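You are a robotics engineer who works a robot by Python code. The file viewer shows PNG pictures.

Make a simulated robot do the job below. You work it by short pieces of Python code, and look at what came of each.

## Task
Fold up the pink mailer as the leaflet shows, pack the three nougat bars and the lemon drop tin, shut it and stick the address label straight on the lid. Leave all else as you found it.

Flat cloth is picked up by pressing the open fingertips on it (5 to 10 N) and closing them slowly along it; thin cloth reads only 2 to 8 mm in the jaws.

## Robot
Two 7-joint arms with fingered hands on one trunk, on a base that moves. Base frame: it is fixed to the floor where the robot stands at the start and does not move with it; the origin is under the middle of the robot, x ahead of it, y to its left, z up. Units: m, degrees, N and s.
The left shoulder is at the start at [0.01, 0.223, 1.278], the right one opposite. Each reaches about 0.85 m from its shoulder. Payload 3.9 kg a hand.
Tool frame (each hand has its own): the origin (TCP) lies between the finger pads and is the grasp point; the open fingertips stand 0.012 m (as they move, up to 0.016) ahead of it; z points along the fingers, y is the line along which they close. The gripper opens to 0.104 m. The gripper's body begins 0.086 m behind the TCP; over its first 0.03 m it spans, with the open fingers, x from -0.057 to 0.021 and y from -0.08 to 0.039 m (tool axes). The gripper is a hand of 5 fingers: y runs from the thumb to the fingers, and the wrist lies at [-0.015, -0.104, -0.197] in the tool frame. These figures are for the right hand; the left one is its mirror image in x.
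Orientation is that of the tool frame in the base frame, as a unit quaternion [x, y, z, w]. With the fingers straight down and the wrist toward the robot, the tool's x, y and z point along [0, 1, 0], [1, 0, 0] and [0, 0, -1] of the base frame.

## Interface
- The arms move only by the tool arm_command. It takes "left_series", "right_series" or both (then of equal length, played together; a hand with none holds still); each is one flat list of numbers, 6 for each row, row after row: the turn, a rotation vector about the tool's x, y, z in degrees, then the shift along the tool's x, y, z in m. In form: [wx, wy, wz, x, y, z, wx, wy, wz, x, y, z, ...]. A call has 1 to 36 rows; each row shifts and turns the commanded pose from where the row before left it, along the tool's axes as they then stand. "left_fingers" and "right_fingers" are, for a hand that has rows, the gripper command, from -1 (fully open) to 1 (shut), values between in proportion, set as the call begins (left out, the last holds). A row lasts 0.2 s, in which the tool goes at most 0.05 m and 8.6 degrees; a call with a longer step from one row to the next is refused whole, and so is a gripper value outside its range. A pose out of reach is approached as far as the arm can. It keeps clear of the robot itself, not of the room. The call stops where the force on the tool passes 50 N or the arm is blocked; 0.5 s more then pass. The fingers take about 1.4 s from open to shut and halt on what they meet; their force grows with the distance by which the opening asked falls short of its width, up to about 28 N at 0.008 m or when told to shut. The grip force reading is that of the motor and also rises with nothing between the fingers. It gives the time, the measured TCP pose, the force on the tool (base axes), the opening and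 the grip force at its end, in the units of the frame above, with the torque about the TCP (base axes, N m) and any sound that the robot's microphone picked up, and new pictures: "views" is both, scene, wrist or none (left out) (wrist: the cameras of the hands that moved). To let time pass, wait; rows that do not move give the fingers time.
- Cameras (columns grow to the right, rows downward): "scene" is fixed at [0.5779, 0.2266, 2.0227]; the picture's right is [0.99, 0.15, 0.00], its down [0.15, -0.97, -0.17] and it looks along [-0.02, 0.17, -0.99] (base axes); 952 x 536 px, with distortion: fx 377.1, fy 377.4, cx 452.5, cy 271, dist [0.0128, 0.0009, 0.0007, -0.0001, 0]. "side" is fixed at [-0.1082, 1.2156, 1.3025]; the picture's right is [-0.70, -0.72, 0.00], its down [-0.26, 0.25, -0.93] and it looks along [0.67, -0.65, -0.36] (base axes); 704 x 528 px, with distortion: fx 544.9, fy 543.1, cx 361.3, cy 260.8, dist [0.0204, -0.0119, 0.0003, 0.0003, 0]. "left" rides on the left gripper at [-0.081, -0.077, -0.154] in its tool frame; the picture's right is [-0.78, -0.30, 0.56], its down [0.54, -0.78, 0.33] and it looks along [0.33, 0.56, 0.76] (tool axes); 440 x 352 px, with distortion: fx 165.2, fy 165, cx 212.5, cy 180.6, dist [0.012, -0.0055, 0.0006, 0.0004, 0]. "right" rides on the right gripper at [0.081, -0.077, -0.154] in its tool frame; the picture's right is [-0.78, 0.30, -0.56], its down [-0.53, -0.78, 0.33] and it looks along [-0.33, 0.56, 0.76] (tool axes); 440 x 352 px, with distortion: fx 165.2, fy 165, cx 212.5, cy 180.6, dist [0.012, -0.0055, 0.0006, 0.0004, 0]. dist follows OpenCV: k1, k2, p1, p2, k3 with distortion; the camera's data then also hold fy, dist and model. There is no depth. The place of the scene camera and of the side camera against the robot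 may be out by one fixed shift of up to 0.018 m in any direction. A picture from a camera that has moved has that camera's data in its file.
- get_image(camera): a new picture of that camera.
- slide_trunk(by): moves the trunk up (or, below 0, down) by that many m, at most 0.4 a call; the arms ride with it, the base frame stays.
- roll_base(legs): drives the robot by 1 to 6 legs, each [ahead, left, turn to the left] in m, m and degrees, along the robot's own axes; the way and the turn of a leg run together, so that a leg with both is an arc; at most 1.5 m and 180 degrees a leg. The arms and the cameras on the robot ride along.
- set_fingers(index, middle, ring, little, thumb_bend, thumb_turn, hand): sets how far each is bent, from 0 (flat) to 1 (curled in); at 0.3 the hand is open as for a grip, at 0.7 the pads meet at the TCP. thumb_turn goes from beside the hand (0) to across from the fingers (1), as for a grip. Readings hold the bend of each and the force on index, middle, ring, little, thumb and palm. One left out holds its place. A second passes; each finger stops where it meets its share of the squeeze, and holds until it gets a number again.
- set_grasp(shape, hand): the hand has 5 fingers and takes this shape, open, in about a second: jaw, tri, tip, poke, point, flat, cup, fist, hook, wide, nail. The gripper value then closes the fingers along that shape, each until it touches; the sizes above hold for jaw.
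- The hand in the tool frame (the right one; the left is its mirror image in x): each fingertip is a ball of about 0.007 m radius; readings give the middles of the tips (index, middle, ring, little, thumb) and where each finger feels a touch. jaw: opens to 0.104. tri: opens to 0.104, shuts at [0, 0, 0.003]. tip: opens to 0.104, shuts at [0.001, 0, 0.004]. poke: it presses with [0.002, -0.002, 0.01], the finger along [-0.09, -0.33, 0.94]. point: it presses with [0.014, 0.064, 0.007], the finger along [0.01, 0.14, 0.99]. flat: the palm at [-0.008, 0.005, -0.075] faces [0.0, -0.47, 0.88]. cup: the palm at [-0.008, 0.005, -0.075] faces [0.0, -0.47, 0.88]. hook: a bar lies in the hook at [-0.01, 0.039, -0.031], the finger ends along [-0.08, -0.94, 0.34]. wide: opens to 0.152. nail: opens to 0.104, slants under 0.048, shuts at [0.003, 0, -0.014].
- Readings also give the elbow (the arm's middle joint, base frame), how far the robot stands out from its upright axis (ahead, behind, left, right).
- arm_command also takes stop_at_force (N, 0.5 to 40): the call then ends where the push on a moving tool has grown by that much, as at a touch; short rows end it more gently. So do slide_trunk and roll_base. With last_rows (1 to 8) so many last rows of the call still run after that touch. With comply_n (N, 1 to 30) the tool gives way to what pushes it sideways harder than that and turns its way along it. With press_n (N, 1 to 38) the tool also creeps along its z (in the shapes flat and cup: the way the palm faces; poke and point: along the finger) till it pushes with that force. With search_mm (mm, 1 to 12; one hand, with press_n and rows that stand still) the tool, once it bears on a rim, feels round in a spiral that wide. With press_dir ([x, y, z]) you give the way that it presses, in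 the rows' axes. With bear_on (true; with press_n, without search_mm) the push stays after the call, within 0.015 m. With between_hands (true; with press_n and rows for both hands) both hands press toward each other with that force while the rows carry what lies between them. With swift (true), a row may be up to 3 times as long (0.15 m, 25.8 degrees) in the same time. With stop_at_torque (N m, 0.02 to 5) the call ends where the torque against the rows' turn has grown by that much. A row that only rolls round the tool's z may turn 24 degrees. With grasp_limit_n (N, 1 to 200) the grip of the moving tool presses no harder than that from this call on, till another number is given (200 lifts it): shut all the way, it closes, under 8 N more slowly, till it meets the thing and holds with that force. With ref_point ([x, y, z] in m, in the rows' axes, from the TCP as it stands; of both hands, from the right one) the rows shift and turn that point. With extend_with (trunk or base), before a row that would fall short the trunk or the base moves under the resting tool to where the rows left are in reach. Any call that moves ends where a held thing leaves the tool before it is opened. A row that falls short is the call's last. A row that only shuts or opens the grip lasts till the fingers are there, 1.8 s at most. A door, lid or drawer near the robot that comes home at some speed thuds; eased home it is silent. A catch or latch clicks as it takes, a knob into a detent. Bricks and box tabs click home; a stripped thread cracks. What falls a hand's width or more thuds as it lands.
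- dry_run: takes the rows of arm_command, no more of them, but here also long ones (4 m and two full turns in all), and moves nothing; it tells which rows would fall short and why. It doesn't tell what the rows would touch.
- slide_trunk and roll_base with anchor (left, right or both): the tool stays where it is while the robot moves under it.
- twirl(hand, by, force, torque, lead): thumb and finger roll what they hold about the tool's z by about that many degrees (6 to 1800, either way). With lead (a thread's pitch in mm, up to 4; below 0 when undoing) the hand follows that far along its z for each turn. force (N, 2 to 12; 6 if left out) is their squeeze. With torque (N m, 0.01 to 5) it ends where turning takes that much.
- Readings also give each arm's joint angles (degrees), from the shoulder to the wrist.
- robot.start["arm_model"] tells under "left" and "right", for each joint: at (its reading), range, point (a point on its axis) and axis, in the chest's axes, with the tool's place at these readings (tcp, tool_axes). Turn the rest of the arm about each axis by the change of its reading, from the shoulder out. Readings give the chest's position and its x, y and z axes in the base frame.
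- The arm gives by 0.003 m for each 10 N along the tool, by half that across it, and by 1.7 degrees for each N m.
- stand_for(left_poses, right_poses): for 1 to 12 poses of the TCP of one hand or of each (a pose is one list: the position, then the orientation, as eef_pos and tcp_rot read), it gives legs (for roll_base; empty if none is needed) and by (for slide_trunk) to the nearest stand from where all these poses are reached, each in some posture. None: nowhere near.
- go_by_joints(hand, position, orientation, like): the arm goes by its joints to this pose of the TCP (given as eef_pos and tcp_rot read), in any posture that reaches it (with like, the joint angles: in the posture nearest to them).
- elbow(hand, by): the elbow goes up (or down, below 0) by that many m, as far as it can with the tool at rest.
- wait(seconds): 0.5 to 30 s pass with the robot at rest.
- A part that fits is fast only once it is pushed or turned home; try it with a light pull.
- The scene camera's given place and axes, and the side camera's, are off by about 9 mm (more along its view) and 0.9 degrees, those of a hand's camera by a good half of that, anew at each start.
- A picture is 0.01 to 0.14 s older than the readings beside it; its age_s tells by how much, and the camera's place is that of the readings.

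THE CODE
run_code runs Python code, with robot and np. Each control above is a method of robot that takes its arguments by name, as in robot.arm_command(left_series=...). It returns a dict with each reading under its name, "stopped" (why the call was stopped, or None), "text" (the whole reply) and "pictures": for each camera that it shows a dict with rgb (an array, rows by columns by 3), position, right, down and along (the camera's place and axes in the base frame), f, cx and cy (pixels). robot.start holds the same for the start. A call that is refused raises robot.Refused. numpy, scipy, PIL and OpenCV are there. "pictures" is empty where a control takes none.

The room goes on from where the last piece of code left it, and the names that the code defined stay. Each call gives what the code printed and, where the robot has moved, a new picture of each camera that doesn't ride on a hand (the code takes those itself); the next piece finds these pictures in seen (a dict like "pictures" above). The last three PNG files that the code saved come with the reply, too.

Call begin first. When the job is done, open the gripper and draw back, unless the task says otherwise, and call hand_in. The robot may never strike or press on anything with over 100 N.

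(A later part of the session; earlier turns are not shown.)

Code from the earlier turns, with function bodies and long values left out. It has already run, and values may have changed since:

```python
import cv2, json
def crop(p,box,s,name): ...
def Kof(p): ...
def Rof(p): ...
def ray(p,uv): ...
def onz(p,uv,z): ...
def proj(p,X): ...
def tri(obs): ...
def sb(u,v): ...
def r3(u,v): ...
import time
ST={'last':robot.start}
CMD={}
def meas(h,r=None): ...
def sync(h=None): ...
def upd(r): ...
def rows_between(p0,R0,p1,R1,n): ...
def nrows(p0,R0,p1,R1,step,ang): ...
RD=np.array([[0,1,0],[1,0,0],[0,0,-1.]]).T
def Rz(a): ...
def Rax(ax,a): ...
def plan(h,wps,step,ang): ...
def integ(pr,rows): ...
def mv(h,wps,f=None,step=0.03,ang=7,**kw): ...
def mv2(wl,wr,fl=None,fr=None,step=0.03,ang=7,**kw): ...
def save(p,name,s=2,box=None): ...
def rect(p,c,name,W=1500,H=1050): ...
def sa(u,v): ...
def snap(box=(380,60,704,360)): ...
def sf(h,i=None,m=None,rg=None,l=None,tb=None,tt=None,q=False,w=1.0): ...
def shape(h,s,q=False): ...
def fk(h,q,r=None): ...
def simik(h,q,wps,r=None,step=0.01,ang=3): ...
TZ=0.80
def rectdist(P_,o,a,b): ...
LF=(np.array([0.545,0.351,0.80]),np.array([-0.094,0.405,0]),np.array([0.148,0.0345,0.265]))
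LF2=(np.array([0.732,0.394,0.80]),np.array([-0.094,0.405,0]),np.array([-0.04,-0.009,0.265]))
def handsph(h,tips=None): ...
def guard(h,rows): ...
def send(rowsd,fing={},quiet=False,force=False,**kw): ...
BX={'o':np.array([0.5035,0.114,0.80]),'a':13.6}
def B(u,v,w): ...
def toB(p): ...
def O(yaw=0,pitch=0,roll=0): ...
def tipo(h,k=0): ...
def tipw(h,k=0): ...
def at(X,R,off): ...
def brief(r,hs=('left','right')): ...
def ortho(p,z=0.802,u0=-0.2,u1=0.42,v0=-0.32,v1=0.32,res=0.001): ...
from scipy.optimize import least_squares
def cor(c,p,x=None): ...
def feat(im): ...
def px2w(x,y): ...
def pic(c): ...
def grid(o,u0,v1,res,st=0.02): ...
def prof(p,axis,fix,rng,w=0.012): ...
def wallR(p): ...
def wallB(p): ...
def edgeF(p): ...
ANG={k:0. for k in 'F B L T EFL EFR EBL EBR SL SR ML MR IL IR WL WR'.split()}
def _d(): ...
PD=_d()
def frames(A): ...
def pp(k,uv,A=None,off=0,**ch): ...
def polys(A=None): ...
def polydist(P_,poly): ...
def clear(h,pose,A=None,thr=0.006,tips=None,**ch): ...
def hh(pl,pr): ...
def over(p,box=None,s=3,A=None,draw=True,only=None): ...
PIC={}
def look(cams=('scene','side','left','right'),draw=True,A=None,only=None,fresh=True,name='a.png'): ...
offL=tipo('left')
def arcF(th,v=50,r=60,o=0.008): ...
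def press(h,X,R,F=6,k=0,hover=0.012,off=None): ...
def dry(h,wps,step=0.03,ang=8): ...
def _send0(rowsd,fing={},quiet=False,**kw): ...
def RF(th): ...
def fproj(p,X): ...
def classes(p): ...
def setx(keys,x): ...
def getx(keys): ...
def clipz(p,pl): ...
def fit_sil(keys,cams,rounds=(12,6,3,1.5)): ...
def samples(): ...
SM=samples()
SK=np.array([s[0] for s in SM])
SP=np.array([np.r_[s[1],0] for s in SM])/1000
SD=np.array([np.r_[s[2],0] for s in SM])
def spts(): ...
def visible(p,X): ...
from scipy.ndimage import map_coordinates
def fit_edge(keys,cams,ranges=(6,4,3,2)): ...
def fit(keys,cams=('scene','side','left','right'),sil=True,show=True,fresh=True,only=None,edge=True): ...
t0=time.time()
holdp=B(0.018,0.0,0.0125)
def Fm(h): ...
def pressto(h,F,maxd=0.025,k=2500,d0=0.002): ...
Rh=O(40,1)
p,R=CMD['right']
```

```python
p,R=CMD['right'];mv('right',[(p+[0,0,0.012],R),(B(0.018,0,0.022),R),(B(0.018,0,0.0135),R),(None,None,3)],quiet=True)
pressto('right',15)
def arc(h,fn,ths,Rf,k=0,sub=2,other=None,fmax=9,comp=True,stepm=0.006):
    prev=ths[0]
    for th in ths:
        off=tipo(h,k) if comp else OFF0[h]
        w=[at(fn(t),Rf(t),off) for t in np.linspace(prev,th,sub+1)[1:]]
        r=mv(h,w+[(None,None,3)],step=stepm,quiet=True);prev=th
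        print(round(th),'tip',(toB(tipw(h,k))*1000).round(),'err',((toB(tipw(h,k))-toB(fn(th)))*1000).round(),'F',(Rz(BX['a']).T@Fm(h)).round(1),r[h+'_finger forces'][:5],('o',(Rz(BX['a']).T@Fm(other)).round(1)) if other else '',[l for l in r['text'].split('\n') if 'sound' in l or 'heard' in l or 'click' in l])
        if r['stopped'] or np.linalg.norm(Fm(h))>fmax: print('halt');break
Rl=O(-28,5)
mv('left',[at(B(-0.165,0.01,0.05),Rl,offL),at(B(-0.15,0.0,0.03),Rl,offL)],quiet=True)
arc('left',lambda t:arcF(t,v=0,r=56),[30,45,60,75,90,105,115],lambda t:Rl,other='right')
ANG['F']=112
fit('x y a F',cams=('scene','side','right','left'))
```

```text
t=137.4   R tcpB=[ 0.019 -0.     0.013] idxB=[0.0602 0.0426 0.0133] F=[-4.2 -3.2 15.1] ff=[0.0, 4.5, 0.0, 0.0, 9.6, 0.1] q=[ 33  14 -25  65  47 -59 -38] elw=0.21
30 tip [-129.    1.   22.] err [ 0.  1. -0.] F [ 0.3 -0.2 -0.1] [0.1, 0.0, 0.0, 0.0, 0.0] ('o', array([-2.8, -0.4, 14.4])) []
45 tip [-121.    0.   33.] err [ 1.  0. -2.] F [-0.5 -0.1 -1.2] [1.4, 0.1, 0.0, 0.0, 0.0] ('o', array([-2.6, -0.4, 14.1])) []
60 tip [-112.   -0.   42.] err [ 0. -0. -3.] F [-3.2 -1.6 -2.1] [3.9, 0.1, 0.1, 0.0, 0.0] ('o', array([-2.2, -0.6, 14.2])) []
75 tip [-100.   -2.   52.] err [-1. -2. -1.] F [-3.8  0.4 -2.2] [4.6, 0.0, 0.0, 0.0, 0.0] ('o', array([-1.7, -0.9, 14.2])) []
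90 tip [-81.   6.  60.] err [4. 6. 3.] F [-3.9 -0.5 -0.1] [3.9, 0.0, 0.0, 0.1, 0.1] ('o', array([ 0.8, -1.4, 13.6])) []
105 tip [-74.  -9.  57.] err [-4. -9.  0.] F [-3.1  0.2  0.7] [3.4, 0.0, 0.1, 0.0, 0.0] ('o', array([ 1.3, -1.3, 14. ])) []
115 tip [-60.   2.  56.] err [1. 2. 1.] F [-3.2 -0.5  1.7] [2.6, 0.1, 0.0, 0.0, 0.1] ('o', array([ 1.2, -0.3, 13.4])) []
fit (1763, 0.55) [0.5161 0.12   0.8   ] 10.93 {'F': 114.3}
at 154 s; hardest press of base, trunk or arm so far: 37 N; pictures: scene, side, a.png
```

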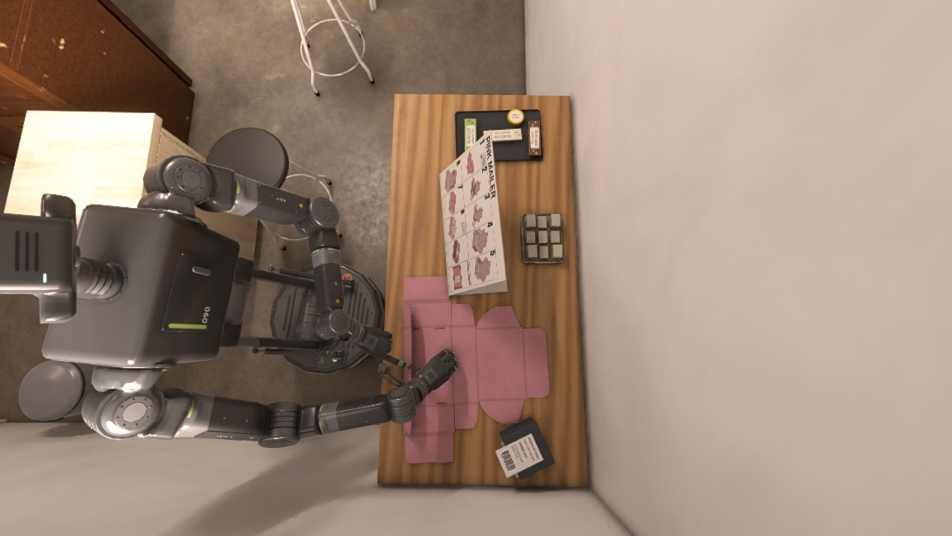

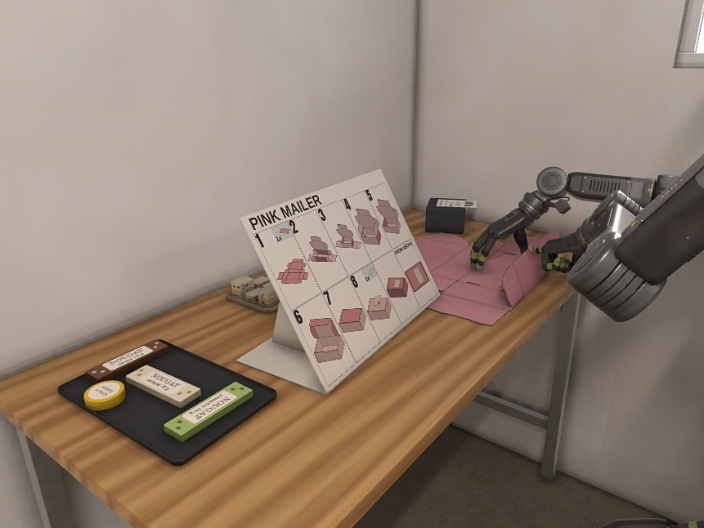

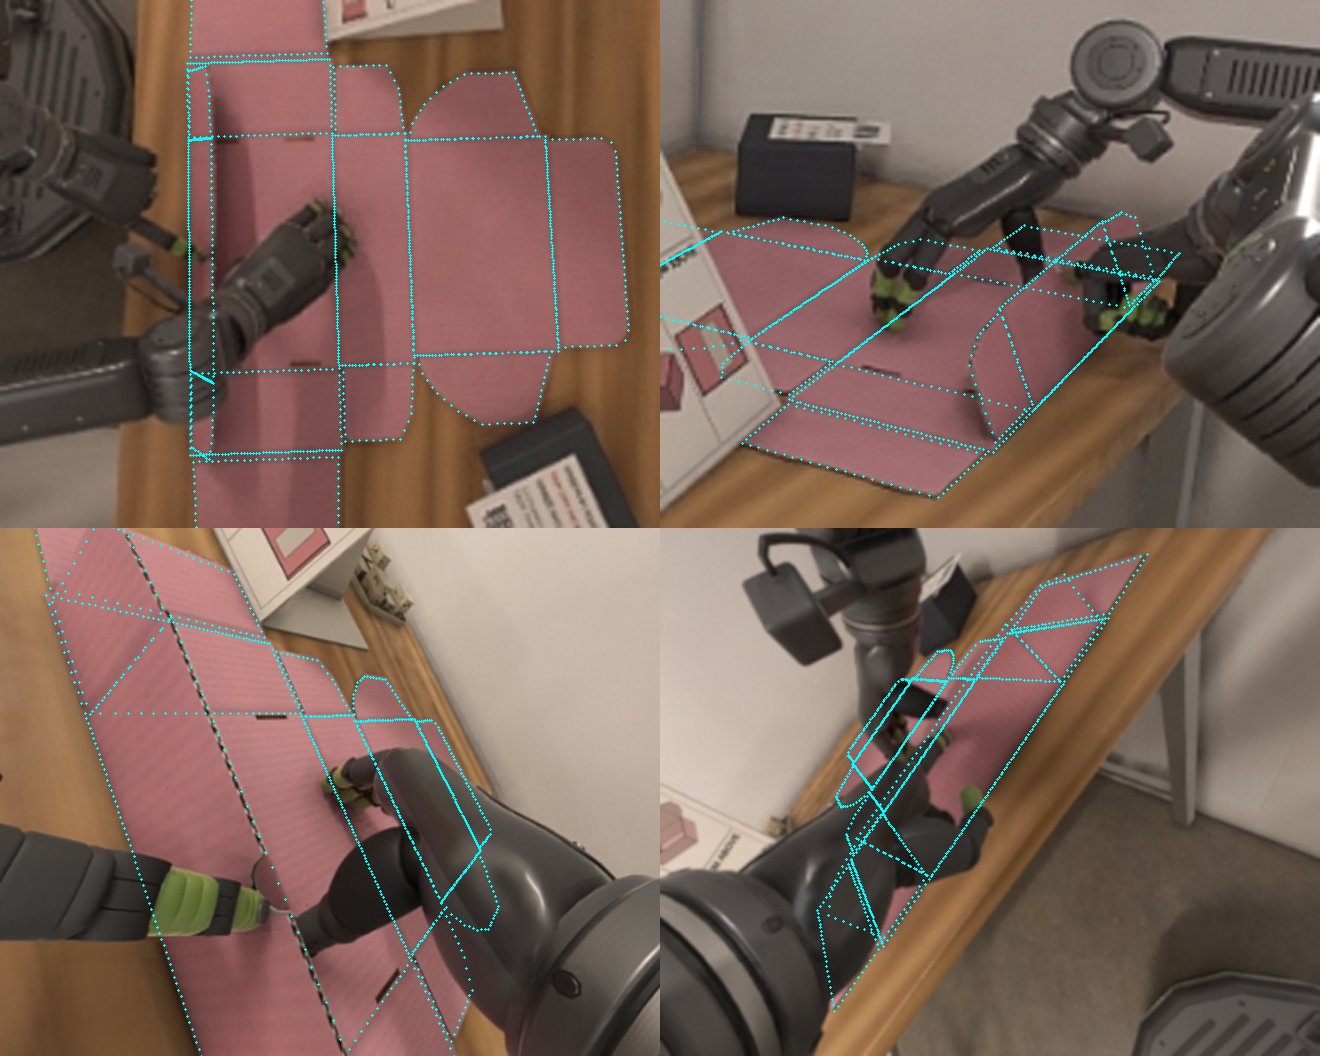

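```python
mv('left',[at(arcF(100,v=0,r=56),Rl,offL),at(arcF(70,v=0,r=56),Rl,offL),at(B(-0.15,0.04,0.08),Rl,offL)],step=0.01)
ANG['F']=88
fit('F',cams=('scene','side','right'),show=False)
robot.wait(seconds=5)
fit('F',cams=('scene','side','right'),show=False)
```

```text
t=159.4   L tcpB=[-0.227  0.094  0.046] idxB=[-0.1503  0.0392  0.079 ] F=[-1.   0.4 -0.4] ff=[0.0, 0.0, 0.1, 0.0, 0.0, 0.0] q=[ 26  15 -79 113  -9 -82  62]
fit (1655, 0.5) [0.5161 0.12   0.8   ] 10.93 {'F': 86.9}
fit (1647, 0.5) [0.5161 0.12   0.8   ] 10.93 {'F': 86.8}
at 166 s; hardest press of base, trunk or arm so far: 37 N; pictures: scene, side
```

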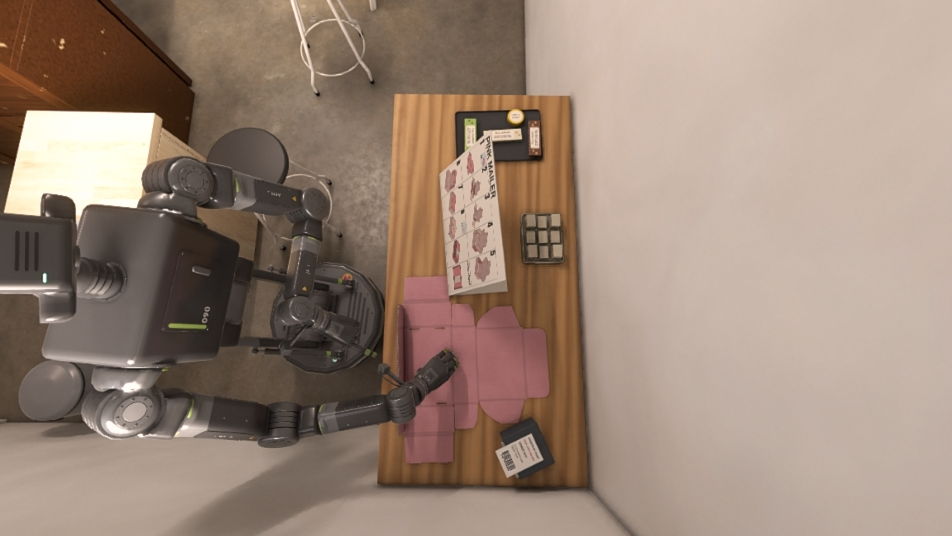

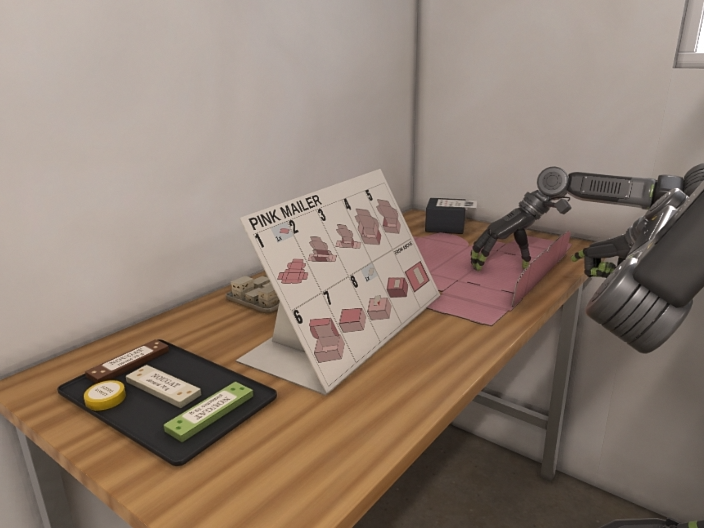

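```python
mv('left',[at(B(-0.105,0.0,0.058),Rl,offL)],quiet=True)
arc('left',lambda t:arcF(t,v=0,r=56),[85,100,117],lambda t:Rl,other='right',sub=3)
mv('left',[at(arcF(100,v=0,r=56),Rl,offL),at(arcF(70,v=0,r=56),Rl,offL),at(B(-0.15,0.08,0.10),Rl,offL),at(B(-0.14,0.22,0.16),O(-30,0),offL)],step=0.015)
p,R=CMD['right'];mv('right',[(p+[0,0,0.03],R),(B(-0.02,-0.02,0.12),O(20,0)),(B(-0.077,-0.035,0.12),O(0,0))])
mv('right',[(None,None,1)],f=0.2)
fit('x y a F',cams=('scene','side','right'),show=False)
print(ST['last']['right_fingertips'],ST['last']['right_finger_gap'])
```

```text
85 tip [-85.  -4.  64.] err [ 5. -4.  8.] F [-0.8  0.2 -0.2] [1.0, 0.0, 0.0, 0.0, 0.0] ('o', array([ 0.1, -1.5, 14.7])) []
100 tip [-76.  -1.  55.] err [-1. -1. -3.] F [-1.6  0.1  0.1] [1.0, 0.1, 0.0, 0.0, 0.0] ('o', array([ 0. , -1.1, 14.1])) []
117 tip [-52.   8.  60.] err [7. 8. 5.] F [-2.8 -1.   1. ] [3.0, 0.0, 0.0, 0.0, 0.0] ('o', array([ 0.5, -1.3, 14.3])) []
t=181.4   L tcpB=[-0.218  0.28   0.136] idxB=[-0.1404  0.2218  0.1618] F=[ 0.6 -0.6  1. ] ff=[0.0, 0.1, 0.1, 0.0, 0.0, 0.0] q=[ 29  50 -66 143  16 -81  58]
t=183.7   R tcpB=[-0.078 -0.034  0.122] idxB=[-0.0191 -0.0276  0.1204] F=[-0.9 -0.9  0.1] ff=[0.0, 0.0, 0.0, 0.1, 0.0, 0.0] q=[ 17  19 -19 112  14 -85  18] elw=0.19
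t=186.1   R tcpB=[-0.079 -0.034  0.122] idxB=[-0.0513 -0.0279  0.1178] F=[ 0.  -0.2  0. ] ff=[0.0, 0.0, 0.0, 0.0, 0.0, 0.0] q=[ 17  19 -19 112  14 -85  17] elw=0.19
fit (1856, 0.55) [0.5162 0.1213 0.8   ] 10.85 {'F': 88.4}
[[0.006, 0.0274, 0.0038], [-0.0107, 0.0277, 0.0045], [-0.0278, 0.03, -0.0001], [-0.0432, 0.0312, -0.0124], [0.0006, -0.0286, 0.0028]] 0.0407
at 186 s; hardest press of base, trunk or arm so far: 37 N; pictures: scene, side
```

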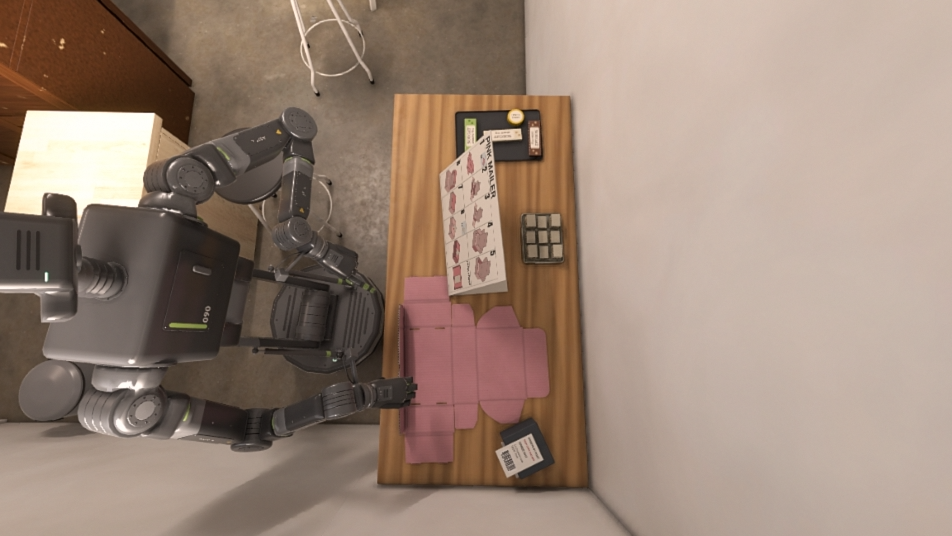

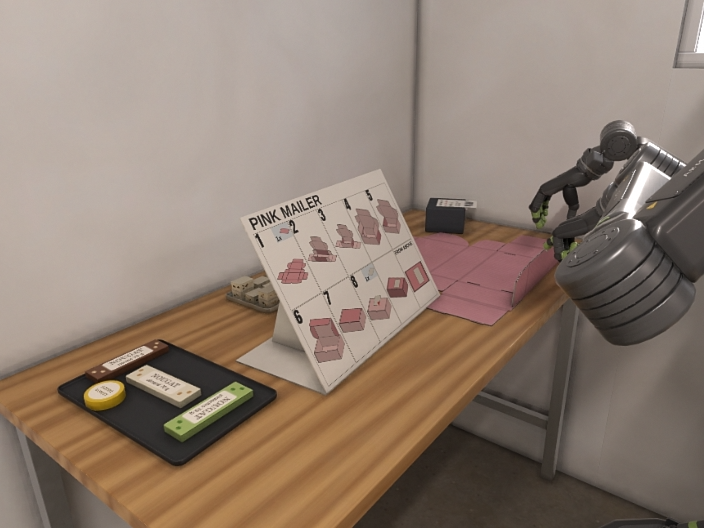

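```python
gp=B(-0.0785,-0.032,0.052);gR=O(0,0)
mv('right',[(gp,gR)],step=0.015,quiet=True)
r=mv('right',[(None,None,1)],f=1,grasp_limit_n=8); r=mv('right',[(None,None,3)]); print(r['right_finger_gap'],r['right_fingertips'])
old=dict(BX)
def carry(o_new,a_new,pose):
    Rr_=Rz(a_new-BX['a']);return (np.array(o_new)+Rr_@(pose[0]-BX['o']),Rr_@pose[1])
newo=np.array([0.410,0.104,0.8]);newa=8.4
mid=carry(B(-0.04,0,0),BX['a'],CMD['right']);end=carry(newo,newa,CMD['right'])
print(dry('right',[mid,end]))
r=mv('right',[mid,end,(None,None,3)],step=0.008,ang=1)
BX['o']=newo;BX['a']=newa
fit('x y a F',cams=('scene','side','right','left'))
```

```text
t=189.8   R tcpB=[-0.078 -0.031  0.053] idxB=[-0.0754 -0.0249  0.0488] F=[0.2 0.  0.1] ff=[6.1, 0.0, 2.6, 0.4, 8.5, 0.0] q=[ 12  18 -21 104  11 -72  17] elw=0.19
t=190.5   R tcpB=[-0.079 -0.032  0.053] idxB=[-0.0755 -0.025   0.0487] F=[-0.1  0.3  0.1] ff=[6.2, 0.1, 1.8, 0.5, 8.6, 0.0] q=[ 12  18 -21 104  11 -72  17] elw=0.19
0.0002 [[0.0065, 0.003, 0.0046], [-0.0116, 0.005, 0.0031], [-0.0278, 0.0028, 0.0013], [-0.0428, 0.0016, -0.0119], [0.0002, -0.0096, 0.0037]]
every row is in reach {'armwall': 0.135, 'armleaf': 0.406, 'armtable': 0.211, 'handwall': 0.241, 'handleaf': 0.282} q=[ -7.  21. -19. 124.   4. -75.  24.]
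t=194.0   R tcpB=[-0.188 -0.024  0.054] idxB=[-0.1833 -0.0184  0.0489] F=[-0.   0.3  0.3] ff=[5.8, 0.3, 1.8, 0.0, 7.7, 0.0] q=[ -7  22 -19 124   5 -75  23] elw=0.18
fit (2109, 0.52) [0.4116 0.1001 0.8   ] 4.52 {'F': 85.4}
at 194 s; hardest press of base, trunk or arm so far: 37 N; pictures: scene, side, a.png
```

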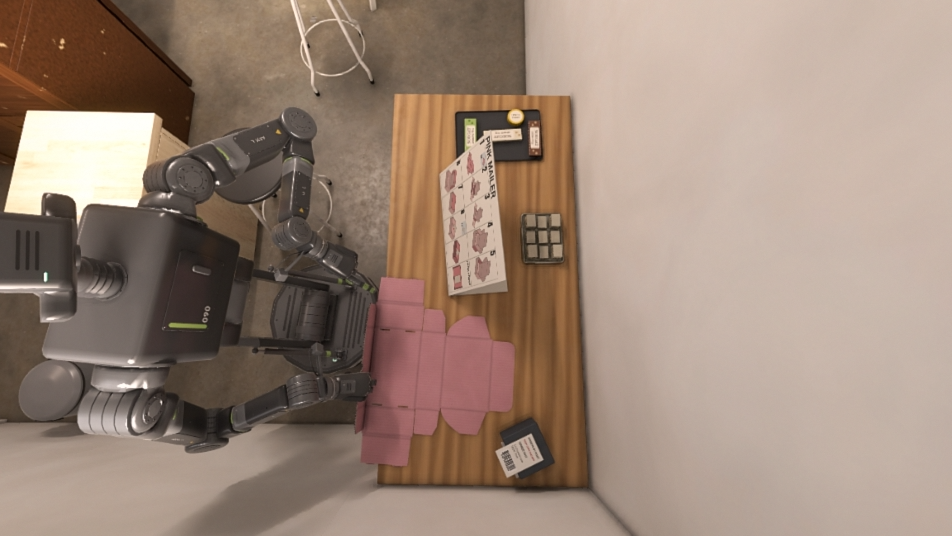

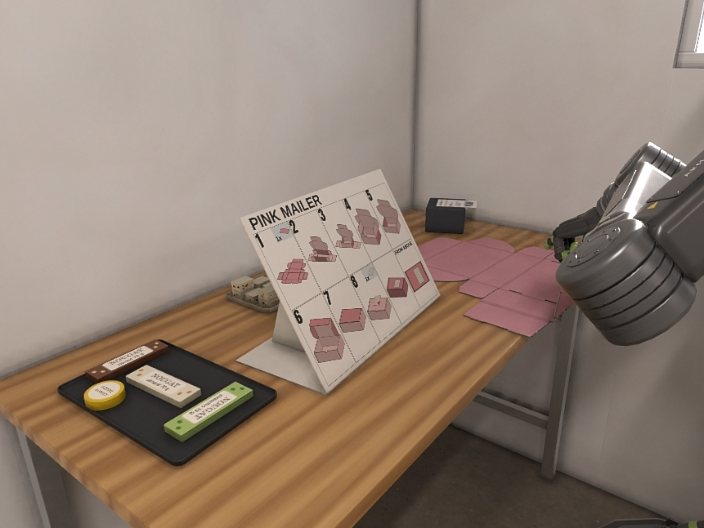

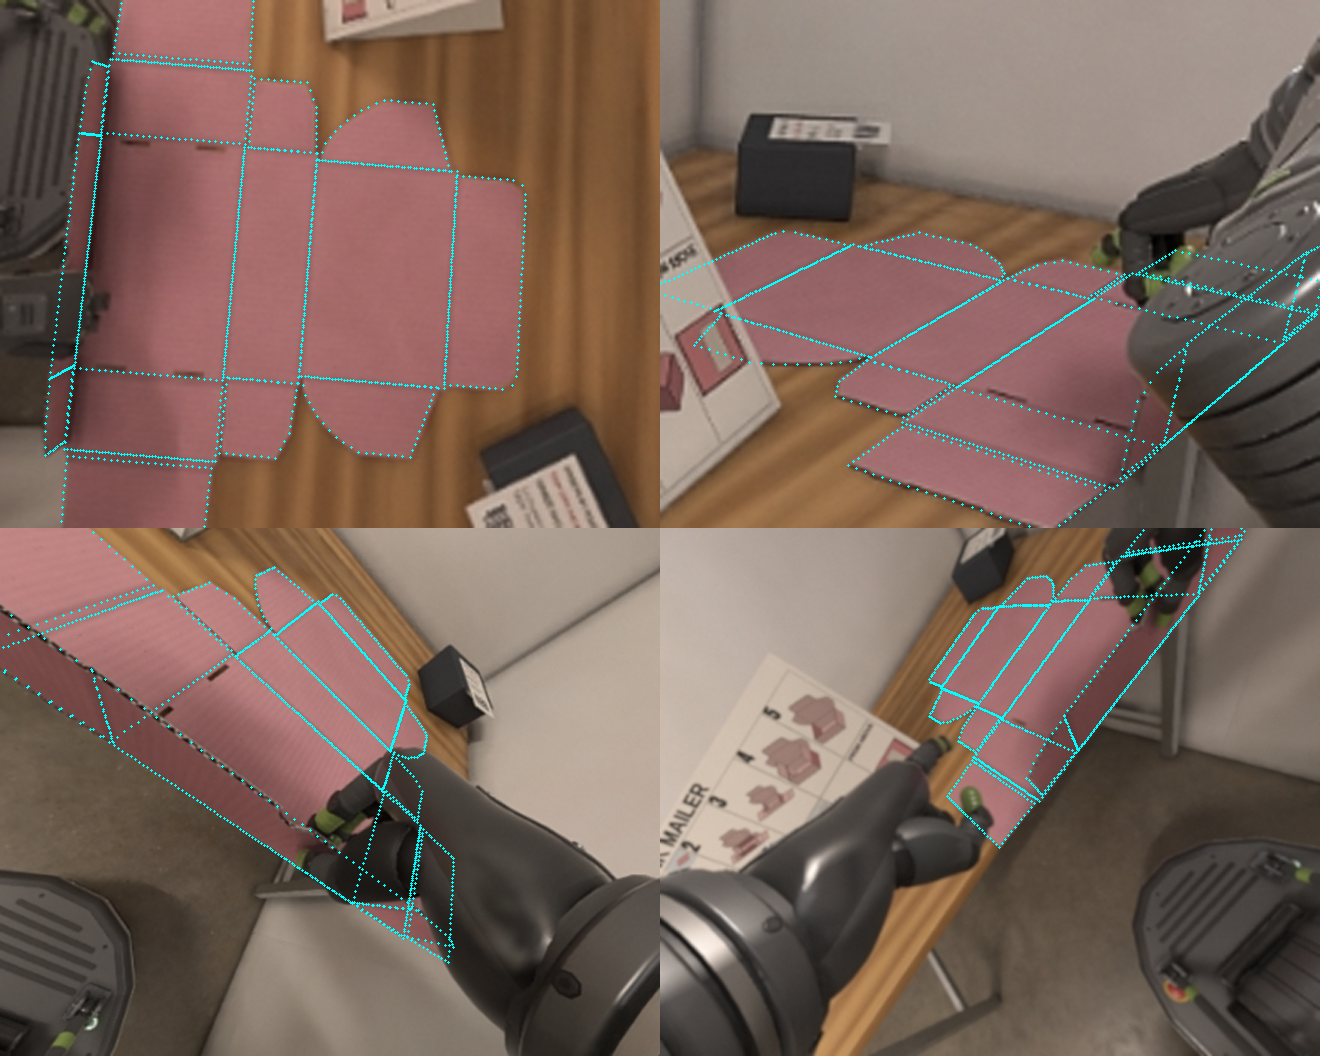

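```python
end=carry([0.411,0.102,0.8],8.6,CMD['right'])
r=mv('right',[end,(None,None,3)],step=0.004,ang=1,quiet=True)
r=mv('right',[(None,None,1)],f=0.2,quiet=True)
p,R=CMD['right'];mv('right',[(p+[0,0,0.08],R)],quiet=True)
BX['o']=np.array([0.411,0.102,0.8]);BX['a']=8.4
fit('x y a F',cams=('scene','side','right'),show=False)
TIPS={}
TIPS['point']=np.array([[-0.0135,0.061,0.002],[0.0093,-0.0076,-0.0582],[0.025,-0.009,-0.0638],[0.037,-0.0093,-0.0671],[-0.0174,0.0314,-0.027]])
TIPS['long']=TIPS['point'].copy();TIPS['long'][0]=[-0.0115,0.096,-0.023]
TIPS['poke']=np.array([[-0.0016,0.0053,0.0033],[0.009,-0.004,-0.0403],[0.0256,-0.0071,-0.0518],[0.0379,-0.009,-0.0562],[-0.0095,-0.001,-0.0387]])
def tipsof(h,n): t=TIPS[n].copy();t[:,0]*=(-1 if h=='right' else 1);return t
def minclear(h,pose,tips,PLs,skip=0.022,k=0,S=None):
    S=handsph(h,tips)[0] if S is None else S
    m=np.linalg.norm(S[:,:3]-tips[k],axis=1)>skip;S=S[m];W=S[:,:3]@pose[1].T+pose[0]
    d=np.minimum.reduce([polydist(W,pl) for pl in PLs]+[rectdist(W,*LF),rectdist(W,*LF2),wallR(W),np.hypot(np.maximum(-edgeF(W),0),np.maximum(np.maximum(W[:,2]-TZ,TZ-0.03-W[:,2]),0))])-S[:,3]
    return d.min()
def wristof(h,pose): return pose[0]+pose[1]@np.array([0.015 if h=='left' else -0.015,-0.104,-0.197])
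for h in ('right','left'):
  sg=1 if h=='left' else -1
  for phi in (60,70,80):
    A=dict(ANG,tilt=phi,B=phi);PLs=list(polys(A).values());best=[]
    for nme in ('point','long','poke'):
        tp=tipsof(h,nme);S=handsph(h,tp)[0]
        for yaw in range(-30,100,15):
            for pit in range(-50,11,10):
                for roll in (-30,-15,0,15,30):
                    ps=at(B(0.135,sg*0.095,0.009),O(-sg*yaw,pit,roll),tp[0]);c=minclear(h,ps,tp,PLs,S=S)
                    w=wristof(h,ps)
                    if c>0.011: best.append((round(w[0],3),round(c,3),nme,-sg*yaw,pit,roll,w.round(2)))
    best.sort(key=lambda x:x[0]);print(h,phi,len(best));[print('  ',b) for b in best[:4]]
```

```text
fit (1839, 0.54) [0.4127 0.0989 0.8   ] 5.15 {'F': 85.1}
right 60 212
   (np.float64(0.516), np.float64(0.015), 'point', 60, -30, -15, array([ 0.52, -0.01,  1.06]))
   (np.float64(0.516), np.float64(0.013), 'long', 30, -50, -30, array([0.52, 0.07, 1.07]))
   (np.float64(0.517), np.float64(0.013), 'point', -15, -30, -15, array([0.52, 0.05, 1.06]))
   (np.float64(0.517), np.float64(0.012), 'point', 75, -20, -15, array([ 0.52, -0.07,  1.05]))
right 70 134
   (np.float64(0.545), np.float64(0.012), 'point', 30, -20, 30, array([ 0.54, -0.14,  1.01]))
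   (np.float64(0.548), np.float64(0.014), 'long', 90, -20, -15, array([ 0.55, -0.11,  1.04]))
   (np.float64(0.553), np.float64(0.012), 'long', 75, -10, 0, array([ 0.55, -0.15,  1.02]))
   (np.float64(0.554), np.float64(0.015), 'point', 60, -50, -15, array([0.55, 0.07, 1.06]))
right 80 73
   (np.float64(0.586), np.float64(0.015), 'point', 45, -20, 30, array([ 0.59, -0.14,  1.01]))
   (np.float64(0.592), np.float64(0.012), 'point', 75, -50, 0, array([0.59, 0.06, 1.06]))
   (np.float64(0.594), np.float64(0.017), 'long', 90, -20, 0, array([ 0.59, -0.11,  1.04]))
   (np.float64(0.595), np.float64(0.011), 'point', 30, -40, 15, array([ 0.59, -0.05,  1.06]))
left 60 209
   (np.float64(0.482), np.float64(0.016), 'long', -45, -20, -15, array([0.48, 0.34, 1.03]))
   (np.float64(0.486), np.float64(0.012), 'point', -75, -20, 15, array([0.49, 0.28, 1.05]))
   (np.float64(0.486), np.float64(0.014), 'long', -60, -20, 0, array([0.49, 0.33, 1.04]))
   (np.float64(0.489), np.float64(0.014), 'point', -30, -20, -15, array([0.49, 0.32, 1.04]))
left 70 132
   (np.float64(0.499), np.float64(0.012), 'point', -30, -20, -30, array([0.5 , 0.36, 1.01]))
   (np.float64(0.506), np.float64(0.012), 'long', -75, -10, 0, array([0.51, 0.37, 1.02]))
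   (np.float64(0.508), np.float64(0.011), 'point', -60, 0, -15, array([0.51, 0.39, 0.99]))
   (np.float64(0.508), np.float64(0.014), 'long', -90, -20, 15, array([0.51, 0.33, 1.04]))
left 80 72
   (np.float64(0.508), np.float64(0.013), 'point', -60, 0, -15, array([0.51, 0.39, 0.99]))
   (np.float64(0.515), np.float64(0.015), 'point', -45, -10, -30, array([0.51, 0.39, 0.99]))
   (np.float64(0.541), np.float64(0.015), 'point', -45, -20, -30, array([0.54, 0.37, 1.01]))
   (np.float64(0.547), np.float64(0.015), 'long', -60, -20, -30, array([0.55, 0.38, 1.01]))
at 199 s; hardest press of base, trunk or arm so far: 37 N; pictures: scene, side
```

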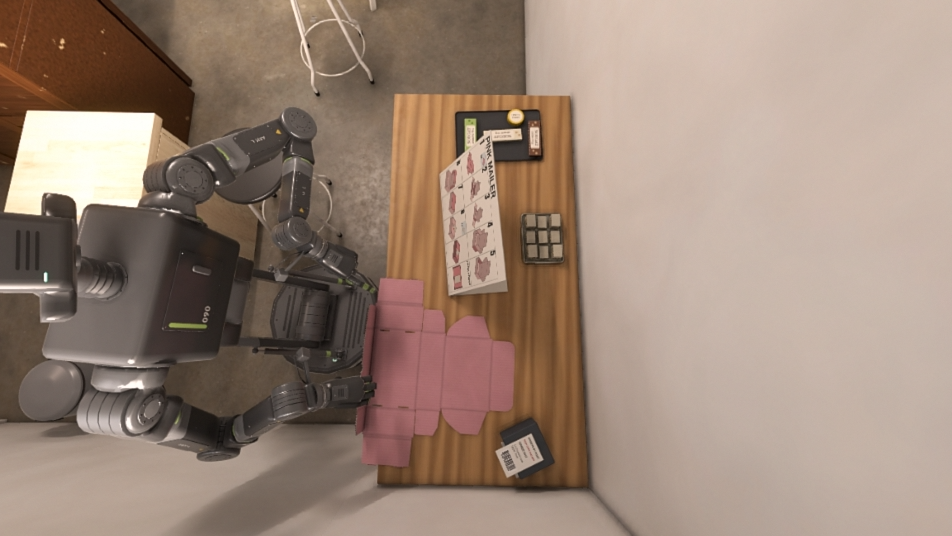

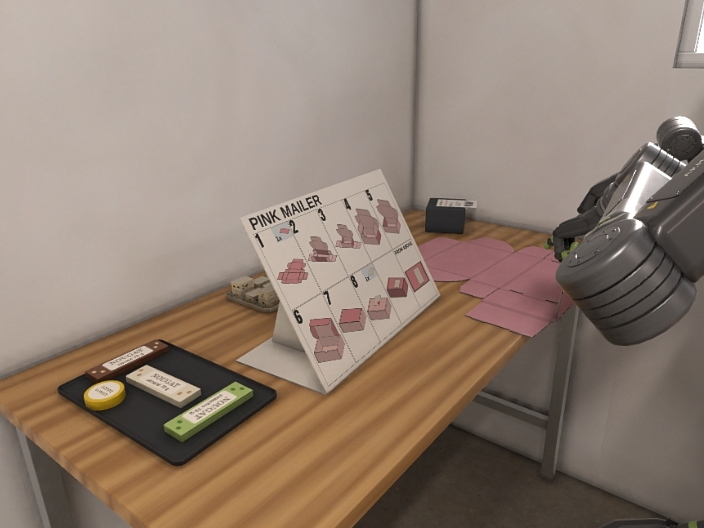

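```python
TH_T=[-0.04,0.0436,-0.0525]
TIPS['hookI']=np.array([[-0.0055,0.008,0.0],[0.011,0.08,-0.002],[0.0296,0.078,-0.008],[0.048,0.066,-0.026],TH_T])
TIPS['hookA']=np.array([[-0.0055,0.008,0.0],[0.011,0.02,0.0045],[0.028,0.03,0.0],[0.043,0.04,-0.012],TH_T])
def wingpt(sg,th,uu=225,vv=150): return pp('W'+('L' if sg>0 else 'R'),(uu,sg*vv),off=-0.008,B=th)
for h in ('right','left'):
    sg=1 if h=='left' else -1
    PLS={th:list(polys(dict(ANG,B=th)).values()) for th in (38,60,90,122)}
    for nme in ('long','point','hookI','hookA'):
        tp=tipsof(h,nme);S=handsph(h,tp)[0];res=[]
        for yaw in range(0,100,15):
            for pit in range(-30,61,15):
                for roll in range(-90,91,22):
                    R=O(-sg*yaw,pit,roll);cs=[]
                    for th in PLS:
                        ps=at(wingpt(sg,th,235,160),R,tp[0]);cs.append(minclear(h,ps,tp,PLS[th],S=S,skip=0.03))
                        if cs[-1]<0: break
                    if len(cs)==4 and min(cs)>0.0: res.append((round(min(cs),3),-sg*yaw,pit,roll,np.round(cs,3),wristof(h,at(wingpt(sg,38,235,160),R,tp[0])).round(2)))
        res.sort(key=lambda x:-x[0]);print(h,nme,len(res));[print('  ',*b) for b in res[:4]]
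```

```text
right long 35
   0.008 15 15 -46 [0.008 0.014 0.016 0.009] [ 0.38 -0.02  0.98]
   0.007 15 15 -24 [0.01  0.015 0.016 0.007] [ 0.39 -0.08  1.  ]
   0.007 30 0 -68 [0.009 0.015 0.016 0.007] [ 0.38 -0.03  0.98]
   0.007 30 15 -46 [0.007 0.014 0.016 0.008] [ 0.38 -0.09  0.98]
right point 10
   0.007 75 -30 -90 [0.007 0.013 0.016 0.009] [ 0.41 -0.13  1.  ]
   0.006 75 -15 -90 [0.006 0.013 0.016 0.009] [ 0.41 -0.16  0.96]
   0.005 60 -30 -90 [0.005 0.011 0.013 0.007] [ 0.4  -0.08  1.  ]
   0.005 60 -15 -90 [0.005 0.011 0.014 0.007] [ 0.39 -0.1   0.96]
right hookI 4
   0.005 0 -30 20 [0.005 0.019 0.031 0.03 ] [ 0.63 -0.13  1.1 ]
   0.005 15 -30 20 [0.005 0.016 0.032 0.03 ] [ 0.66 -0.13  1.1 ]
   0.001 90 15 86 [0.001 0.002 0.004 0.002] [ 0.84 -0.13  0.86]
   0.0 0 -30 -2 [0.    0.01  0.018 0.03 ] [ 0.64 -0.06  1.12]
right hookA 3
   0.005 0 -30 20 [0.005 0.019 0.019 0.012] [ 0.63 -0.13  1.1 ]
   0.005 15 -30 20 [0.005 0.016 0.024 0.014] [ 0.66 -0.13  1.1 ]
   0.0 0 -30 -2 [0.    0.01  0.018 0.018] [ 0.64 -0.06  1.12]
left long 56
   0.008 -15 15 42 [0.008 0.015 0.016 0.008] [0.36 0.22 0.98]
   0.008 -30 15 42 [0.008 0.014 0.016 0.008] [0.35 0.29 0.98]
   0.007 0 15 -24 [0.008 0.014 0.015 0.007] [0.36 0.35 0.98]
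   0.007 0 15 42 [0.007 0.013 0.015 0.007] [0.38 0.16 0.98]
left point 30
   0.008 -15 -30 -90 [0.008 0.009 0.01  0.009] [0.48 0.5  0.95]
   0.008 -90 -15 86 [0.008 0.014 0.016 0.008] [0.39 0.41 0.98]
   0.007 -75 -30 86 [0.008 0.014 0.015 0.007] [0.38 0.32 1.01]
   0.007 -75 -15 86 [0.007 0.014 0.016 0.008] [0.37 0.35 0.98]
left hookI 4
   0.003 -15 -30 -24 [0.003 0.018 0.032 0.03 ] [0.61 0.38 1.1 ]
   0.002 0 -30 -2 [0.002 0.012 0.023 0.03 ] [0.6  0.3  1.12]
   0.001 0 -30 -24 [0.001 0.016 0.031 0.029] [0.58 0.37 1.1 ]
   0.0 -30 -30 -24 [0.    0.013 0.031 0.029] [0.64 0.37 1.1 ]
left hookA 4
   0.003 -15 -30 -24 [0.003 0.018 0.023 0.012] [0.61 0.38 1.1 ]
   0.002 0 -30 -2 [0.002 0.012 0.023 0.017] [0.6  0.3  1.12]
   0.001 0 -30 -24 [0.001 0.019 0.018 0.01 ] [0.58 0.37 1.1 ]
   0.0 -30 -30 -24 [0.    0.013 0.027 0.014] [0.64 0.37 1.1 ]
at 199 s; hardest press of base, trunk or arm so far: 37 N; pictures: none, as the robot has not moved
```

```python
for h in ('right','left'):
    sg=1 if h=='left' else -1
    PLS={th:list(polys(dict(ANG,B=th)).values()) for th in (36,60,90,122)}
    for nme in ('long','point','hookI','hookA'):
        tp=tipsof(h,nme);S=handsph(h,tp)[0];res=[]
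        for yaw in range(-60,91,15):
            for pit in range(-60,31,15):
                for roll in (0,20,45,70,90,110):
                    R=Rz(BX['a'])@Rax([0,1,0],-pit)@Rz(-sg*yaw)@Rax([1,0,0],-sg*roll)@RD;cs=[]
                    for th in PLS:
                        ps=at(wingpt(sg,th,240,163),R,tp[0]);cs.append(minclear(h,ps,tp,PLS[th],S=S,skip=0.004))
                        if cs[-1]<-0.004: break
                    if len(cs)==4 and min(cs)>-0.004: res.append((round(min(cs),4),yaw,pit,roll,np.round(cs,3),wristof(h,at(wingpt(sg,36,240,163),R,tp[0])).round(2)))
        res=[x for x in res if x[-1][0]<0.56]
        res.sort(key=lambda x:-x[0]);print(h,nme,len(res));[print('  ',*b) for b in res[:5]]
```

```text
right long 0
right point 0
right hookI 49
   0.0037 -30 -45 70 [0.004 0.005 0.005 0.004] [ 0.55 -0.16  1.06]
   0.003 -30 -15 90 [0.003 0.004 0.004 0.003] [ 0.46 -0.18  0.92]
   0.0028 -30 -30 70 [0.003 0.004 0.005 0.005] [ 0.51 -0.17  1.03]
   0.0024 -30 -30 90 [0.004 0.004 0.004 0.002] [ 0.47 -0.17  0.97]
   0.0023 -30 0 90 [0.002 0.003 0.004 0.004] [ 0.46 -0.18  0.87]
right hookA 19
   0.0014 -30 0 90 [0.002 0.003 0.004 0.001] [ 0.46 -0.18  0.87]
   0.0006 -45 0 90 [0.001 0.001 0.001 0.001] [ 0.43 -0.12  0.87]
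   0.0002 -30 0 70 [0.    0.002 0.004 0.   ] [ 0.46 -0.17  0.94]
   -0.0009 -15 0 45 [-0.001  0.004  0.007  0.001] [ 0.5  -0.18  1.02]
   -0.0013 -30 15 70 [-0.001  0.001  0.003  0.005] [ 0.45 -0.17  0.89]
left long 0
left point 22
   0.0005 15 -30 90 [0.002 0.002 0.001 0.001] [0.48 0.5  0.92]
   0.0001 15 -45 70 [0.    0.003 0.004 0.004] [0.54 0.51 1.  ]
   0.0001 15 -45 90 [0.002 0.002 0.001 0.   ] [0.49 0.51 0.95]
   -0.0001 15 -30 70 [-0.     0.002  0.003  0.004] [0.52 0.51 0.98]
   -0.0002 15 -60 90 [ 0.002  0.001  0.001 -0.   ] [0.51 0.51 0.97]
left hookI 51
   0.0017 -15 -45 90 [0.002 0.006 0.005 0.002] [0.47 0.43 0.99]
   0.0016 0 -15 20 [0.002 0.007 0.01  0.011] [0.54 0.36 1.09]
   0.0014 -30 -15 110 [0.005 0.005 0.003 0.001] [0.4  0.36 0.85]
   0.0014 -15 -30 110 [0.002 0.007 0.005 0.001] [0.42 0.41 0.89]
   0.0012 -30 0 90 [0.001 0.003 0.004 0.004] [0.41 0.38 0.87]
left hookA 22
   0.0016 0 -15 20 [0.002 0.007 0.01  0.002] [0.54 0.36 1.09]
   0.0012 -30 0 90 [0.001 0.003 0.004 0.001] [0.41 0.38 0.87]
   0.0006 -45 0 90 [0.001 0.001 0.001 0.001] [0.39 0.32 0.87]
   0.0002 -15 -15 0 [0.    0.006 0.007 0.003] [0.55 0.27 1.11]
   -0.0008 -15 -15 20 [ 0.001  0.006  0.006 -0.001] [0.53 0.33 1.1 ]
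at 199 s; hardest press of base, trunk or arm so far: 37 N; pictures: none, as the robot has not moved
```

```python
shape('right','point',q=True)
mv('right',[(B(-0.02,-0.06,0.14),O(15,-10))],quiet=True)
r=upd(robot.roll_base(legs=[[0.04,0,0]]));r=upd(robot.slide_trunk(by=-0.06));sync();brief(r);print(r['robot x, y, heading'],r['chest position'],r['chest axes'],r['stands out'])
tp=tipsof('right','point');PLs=list(polys(dict(ANG,tilt=60,B=60)).values())
for yaw in (15,30,45):
    print(yaw,[round(minclear('right',at(B(0.128,-0.06,0.009),O(yaw,pit,rl),tp[0]),tp,PLs),3) for pit in (-30,-35,-40) for rl in (0,15)])
def armclear(h,q,A):
    _,_,pts,_=fk(h,q);W=np.linspace(pts[3],pts[5],8);return round(min(polydist(W,pl).min() for pl in polys(A).values())-0.04,3)
hp=at(B(0.128,-0.06,0.009),O(30,-35,0),tp[0])
print(dry('right',[(hp[0]+[0,0,0.06],hp[1]),hp]))
def arcA(ph,v=-20,uu=-62): return pp('base',(uu,v),off=-0.008,tilt=ph,B=ph)
for ph,pi in ((0,14),(20,10),(40,5),(60,0)):
    ps=at(arcA(ph),O(-40,pi),offL);print(ph,clear('left',ps,tilt=ph,B=ph),hh(ps,hp))
print(dry('left',[at(B(-0.12,0.12,0.10),O(-40,10),offL),at(B(-0.105,0.0,-0.025),O(-40,14),offL),at(B(-0.064,-0.02,-0.02),O(-40,14),offL),at(arcA(30),O(-40,7),offL),at(arcA(60),O(-40,0),offL)]))
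print(edgeF(arcA(0)))
```

```text
t=205.8   L tcpB=[-0.101  0.266  0.077] idxB=[-0.0177  0.2155  0.1021] F=[-0.1  0.5  0.2] ff=[0.0, 0.0, 0.0, 0.0, 0.0, 0.1] q=[ 12  42 -47 144  14 -85  43]
  R tcpB=[ 0.019 -0.061  0.083] idxB=[ 0.0747 -0.0322  0.0719] F=[ 0.4 -0.6 -1.3] ff=[0.0, 0.1, 0.0, 0.0, 0.0, 0.0] q=[ 20  31 -20 118  33 -95  16] elw=0.12
[0.0162, 0.2252, 3.3] [-0.0137, 0.2192, 1.2167] [[0.9983, 0.0564, -0.0142], [-0.0564, 0.9984, 0.0], [0.0141, 0.0008, 0.9999]] [0.481, 0.348, 0.51, 0.459]
15 [np.float64(0.009), np.float64(0.009), np.float64(0.02), np.float64(0.019), np.float64(0.019), np.float64(0.018)]
30 [np.float64(0.017), np.float64(0.019), np.float64(0.02), np.float64(0.019), np.float64(0.019), np.float64(0.018)]
45 [np.float64(0.02), np.float64(0.019), np.float64(0.02), np.float64(0.019), np.float64(0.019), np.float64(0.018)]
every row is in reach {'armwall': 0.076, 'armleaf': 0.338, 'armtable': 0.187, 'handwall': 0.188, 'handleaf': 0.285} q=[  46.   23.  -34.   74.   40. -102.   -8.]
0 {'base:idx': -7, 'F:palm': 4, 'F:idx': -7, 'F:lit': 5} 0.18
20 {'base:idx': -3, 'F:idx': -3} 0.166
40 {'base:idx': 0, 'F:idx': 2} 0.14
60 {'base:idx': 0, 'F:idx': 4} 0.099
left hand would fall short: row 1, 2, 3, 4 (row 1: joint 4 at its end (1 is at the shoulder); short by 0.024 m and 4.0 degrees; another posture of the arm reaches the last pose; with extend_with the robot looks for a place from which the rows are in reach) {'armwall': 0.427, 'armleaf': 0.327, 'armtable': 0.158, 'handwall': 0.308, 'handleaf': 0.22} q=[ 26.   2. -57. 118.   8. -94.  26.]
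-0.026610878658050435
at 206 s; hardest press of base, trunk or arm so far: 37 N; pictures: scene, side
```

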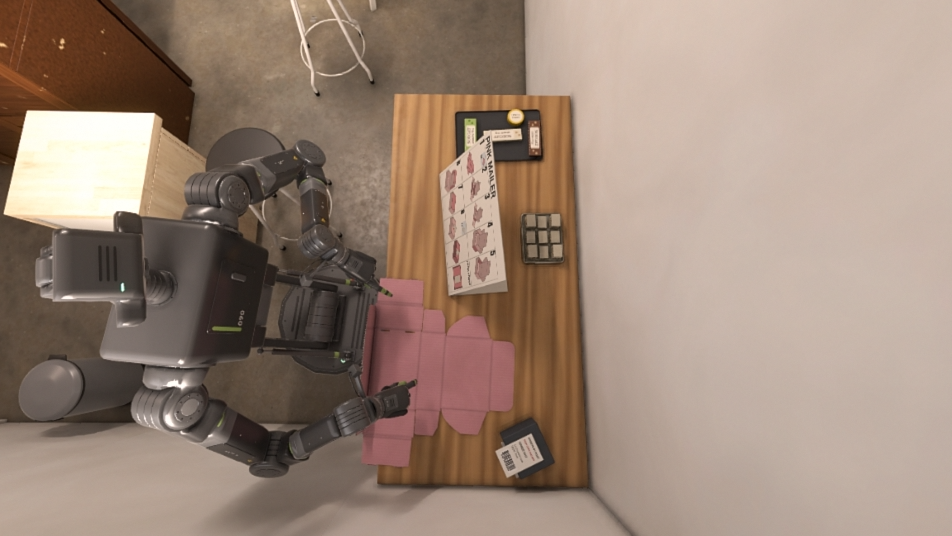

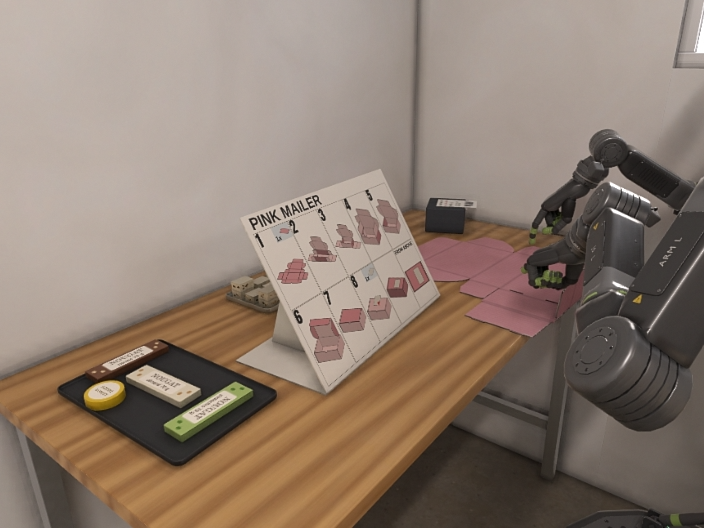

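```python
def arcA(ph,v=-25,uu=-56): return pp('base',(uu,v),off=-0.008,tilt=ph,B=ph)
RA=lambda ph:O(-40,18-20*ph/60)
w=[at(B(-0.02,0.17,0.14),O(-35,0),offL),at(B(-0.06,0.04,0.14),O(-40,0),offL),at(B(-0.105,-0.02,0.10),O(-40,5),offL),at(B(-0.105,-0.025,-0.025),RA(0),offL),at(B(-0.058,-0.025,-0.024),RA(0),offL)]
print(dry('left',w))
offR=tipo('right');Rr=O(38,-33)
mv('right',[at(B(0.10,-0.06,0.08),Rr,offR),at(B(0.126,-0.055,0.03),Rr,offR),at(B(0.126,-0.055,0.012),Rr,offR),(None,None,3)],quiet=True)
pressto('right',12,k=1600)
```

```text
every row is in reach {'armwall': 0.443, 'armleaf': 0.313, 'armtable': 0.154, 'handwall': 0.306, 'handleaf': 0.209} q=[ 18.  17. -83. 102. -27. -52.  62.]
t=212.2   R tcpB=[ 0.093 -0.096  0.043] idxB=[ 0.1261 -0.0527  0.0108] F=[-0.3 -0.9 12.4] ff=[13.4, 0.0, 0.0, 0.0, 0.0, 0.0] q=[ 48  29 -44  77  51 -94 -11] elw=0.12
at 212 s; hardest press of base, trunk or arm so far: 37 N; pictures: scene, side
```

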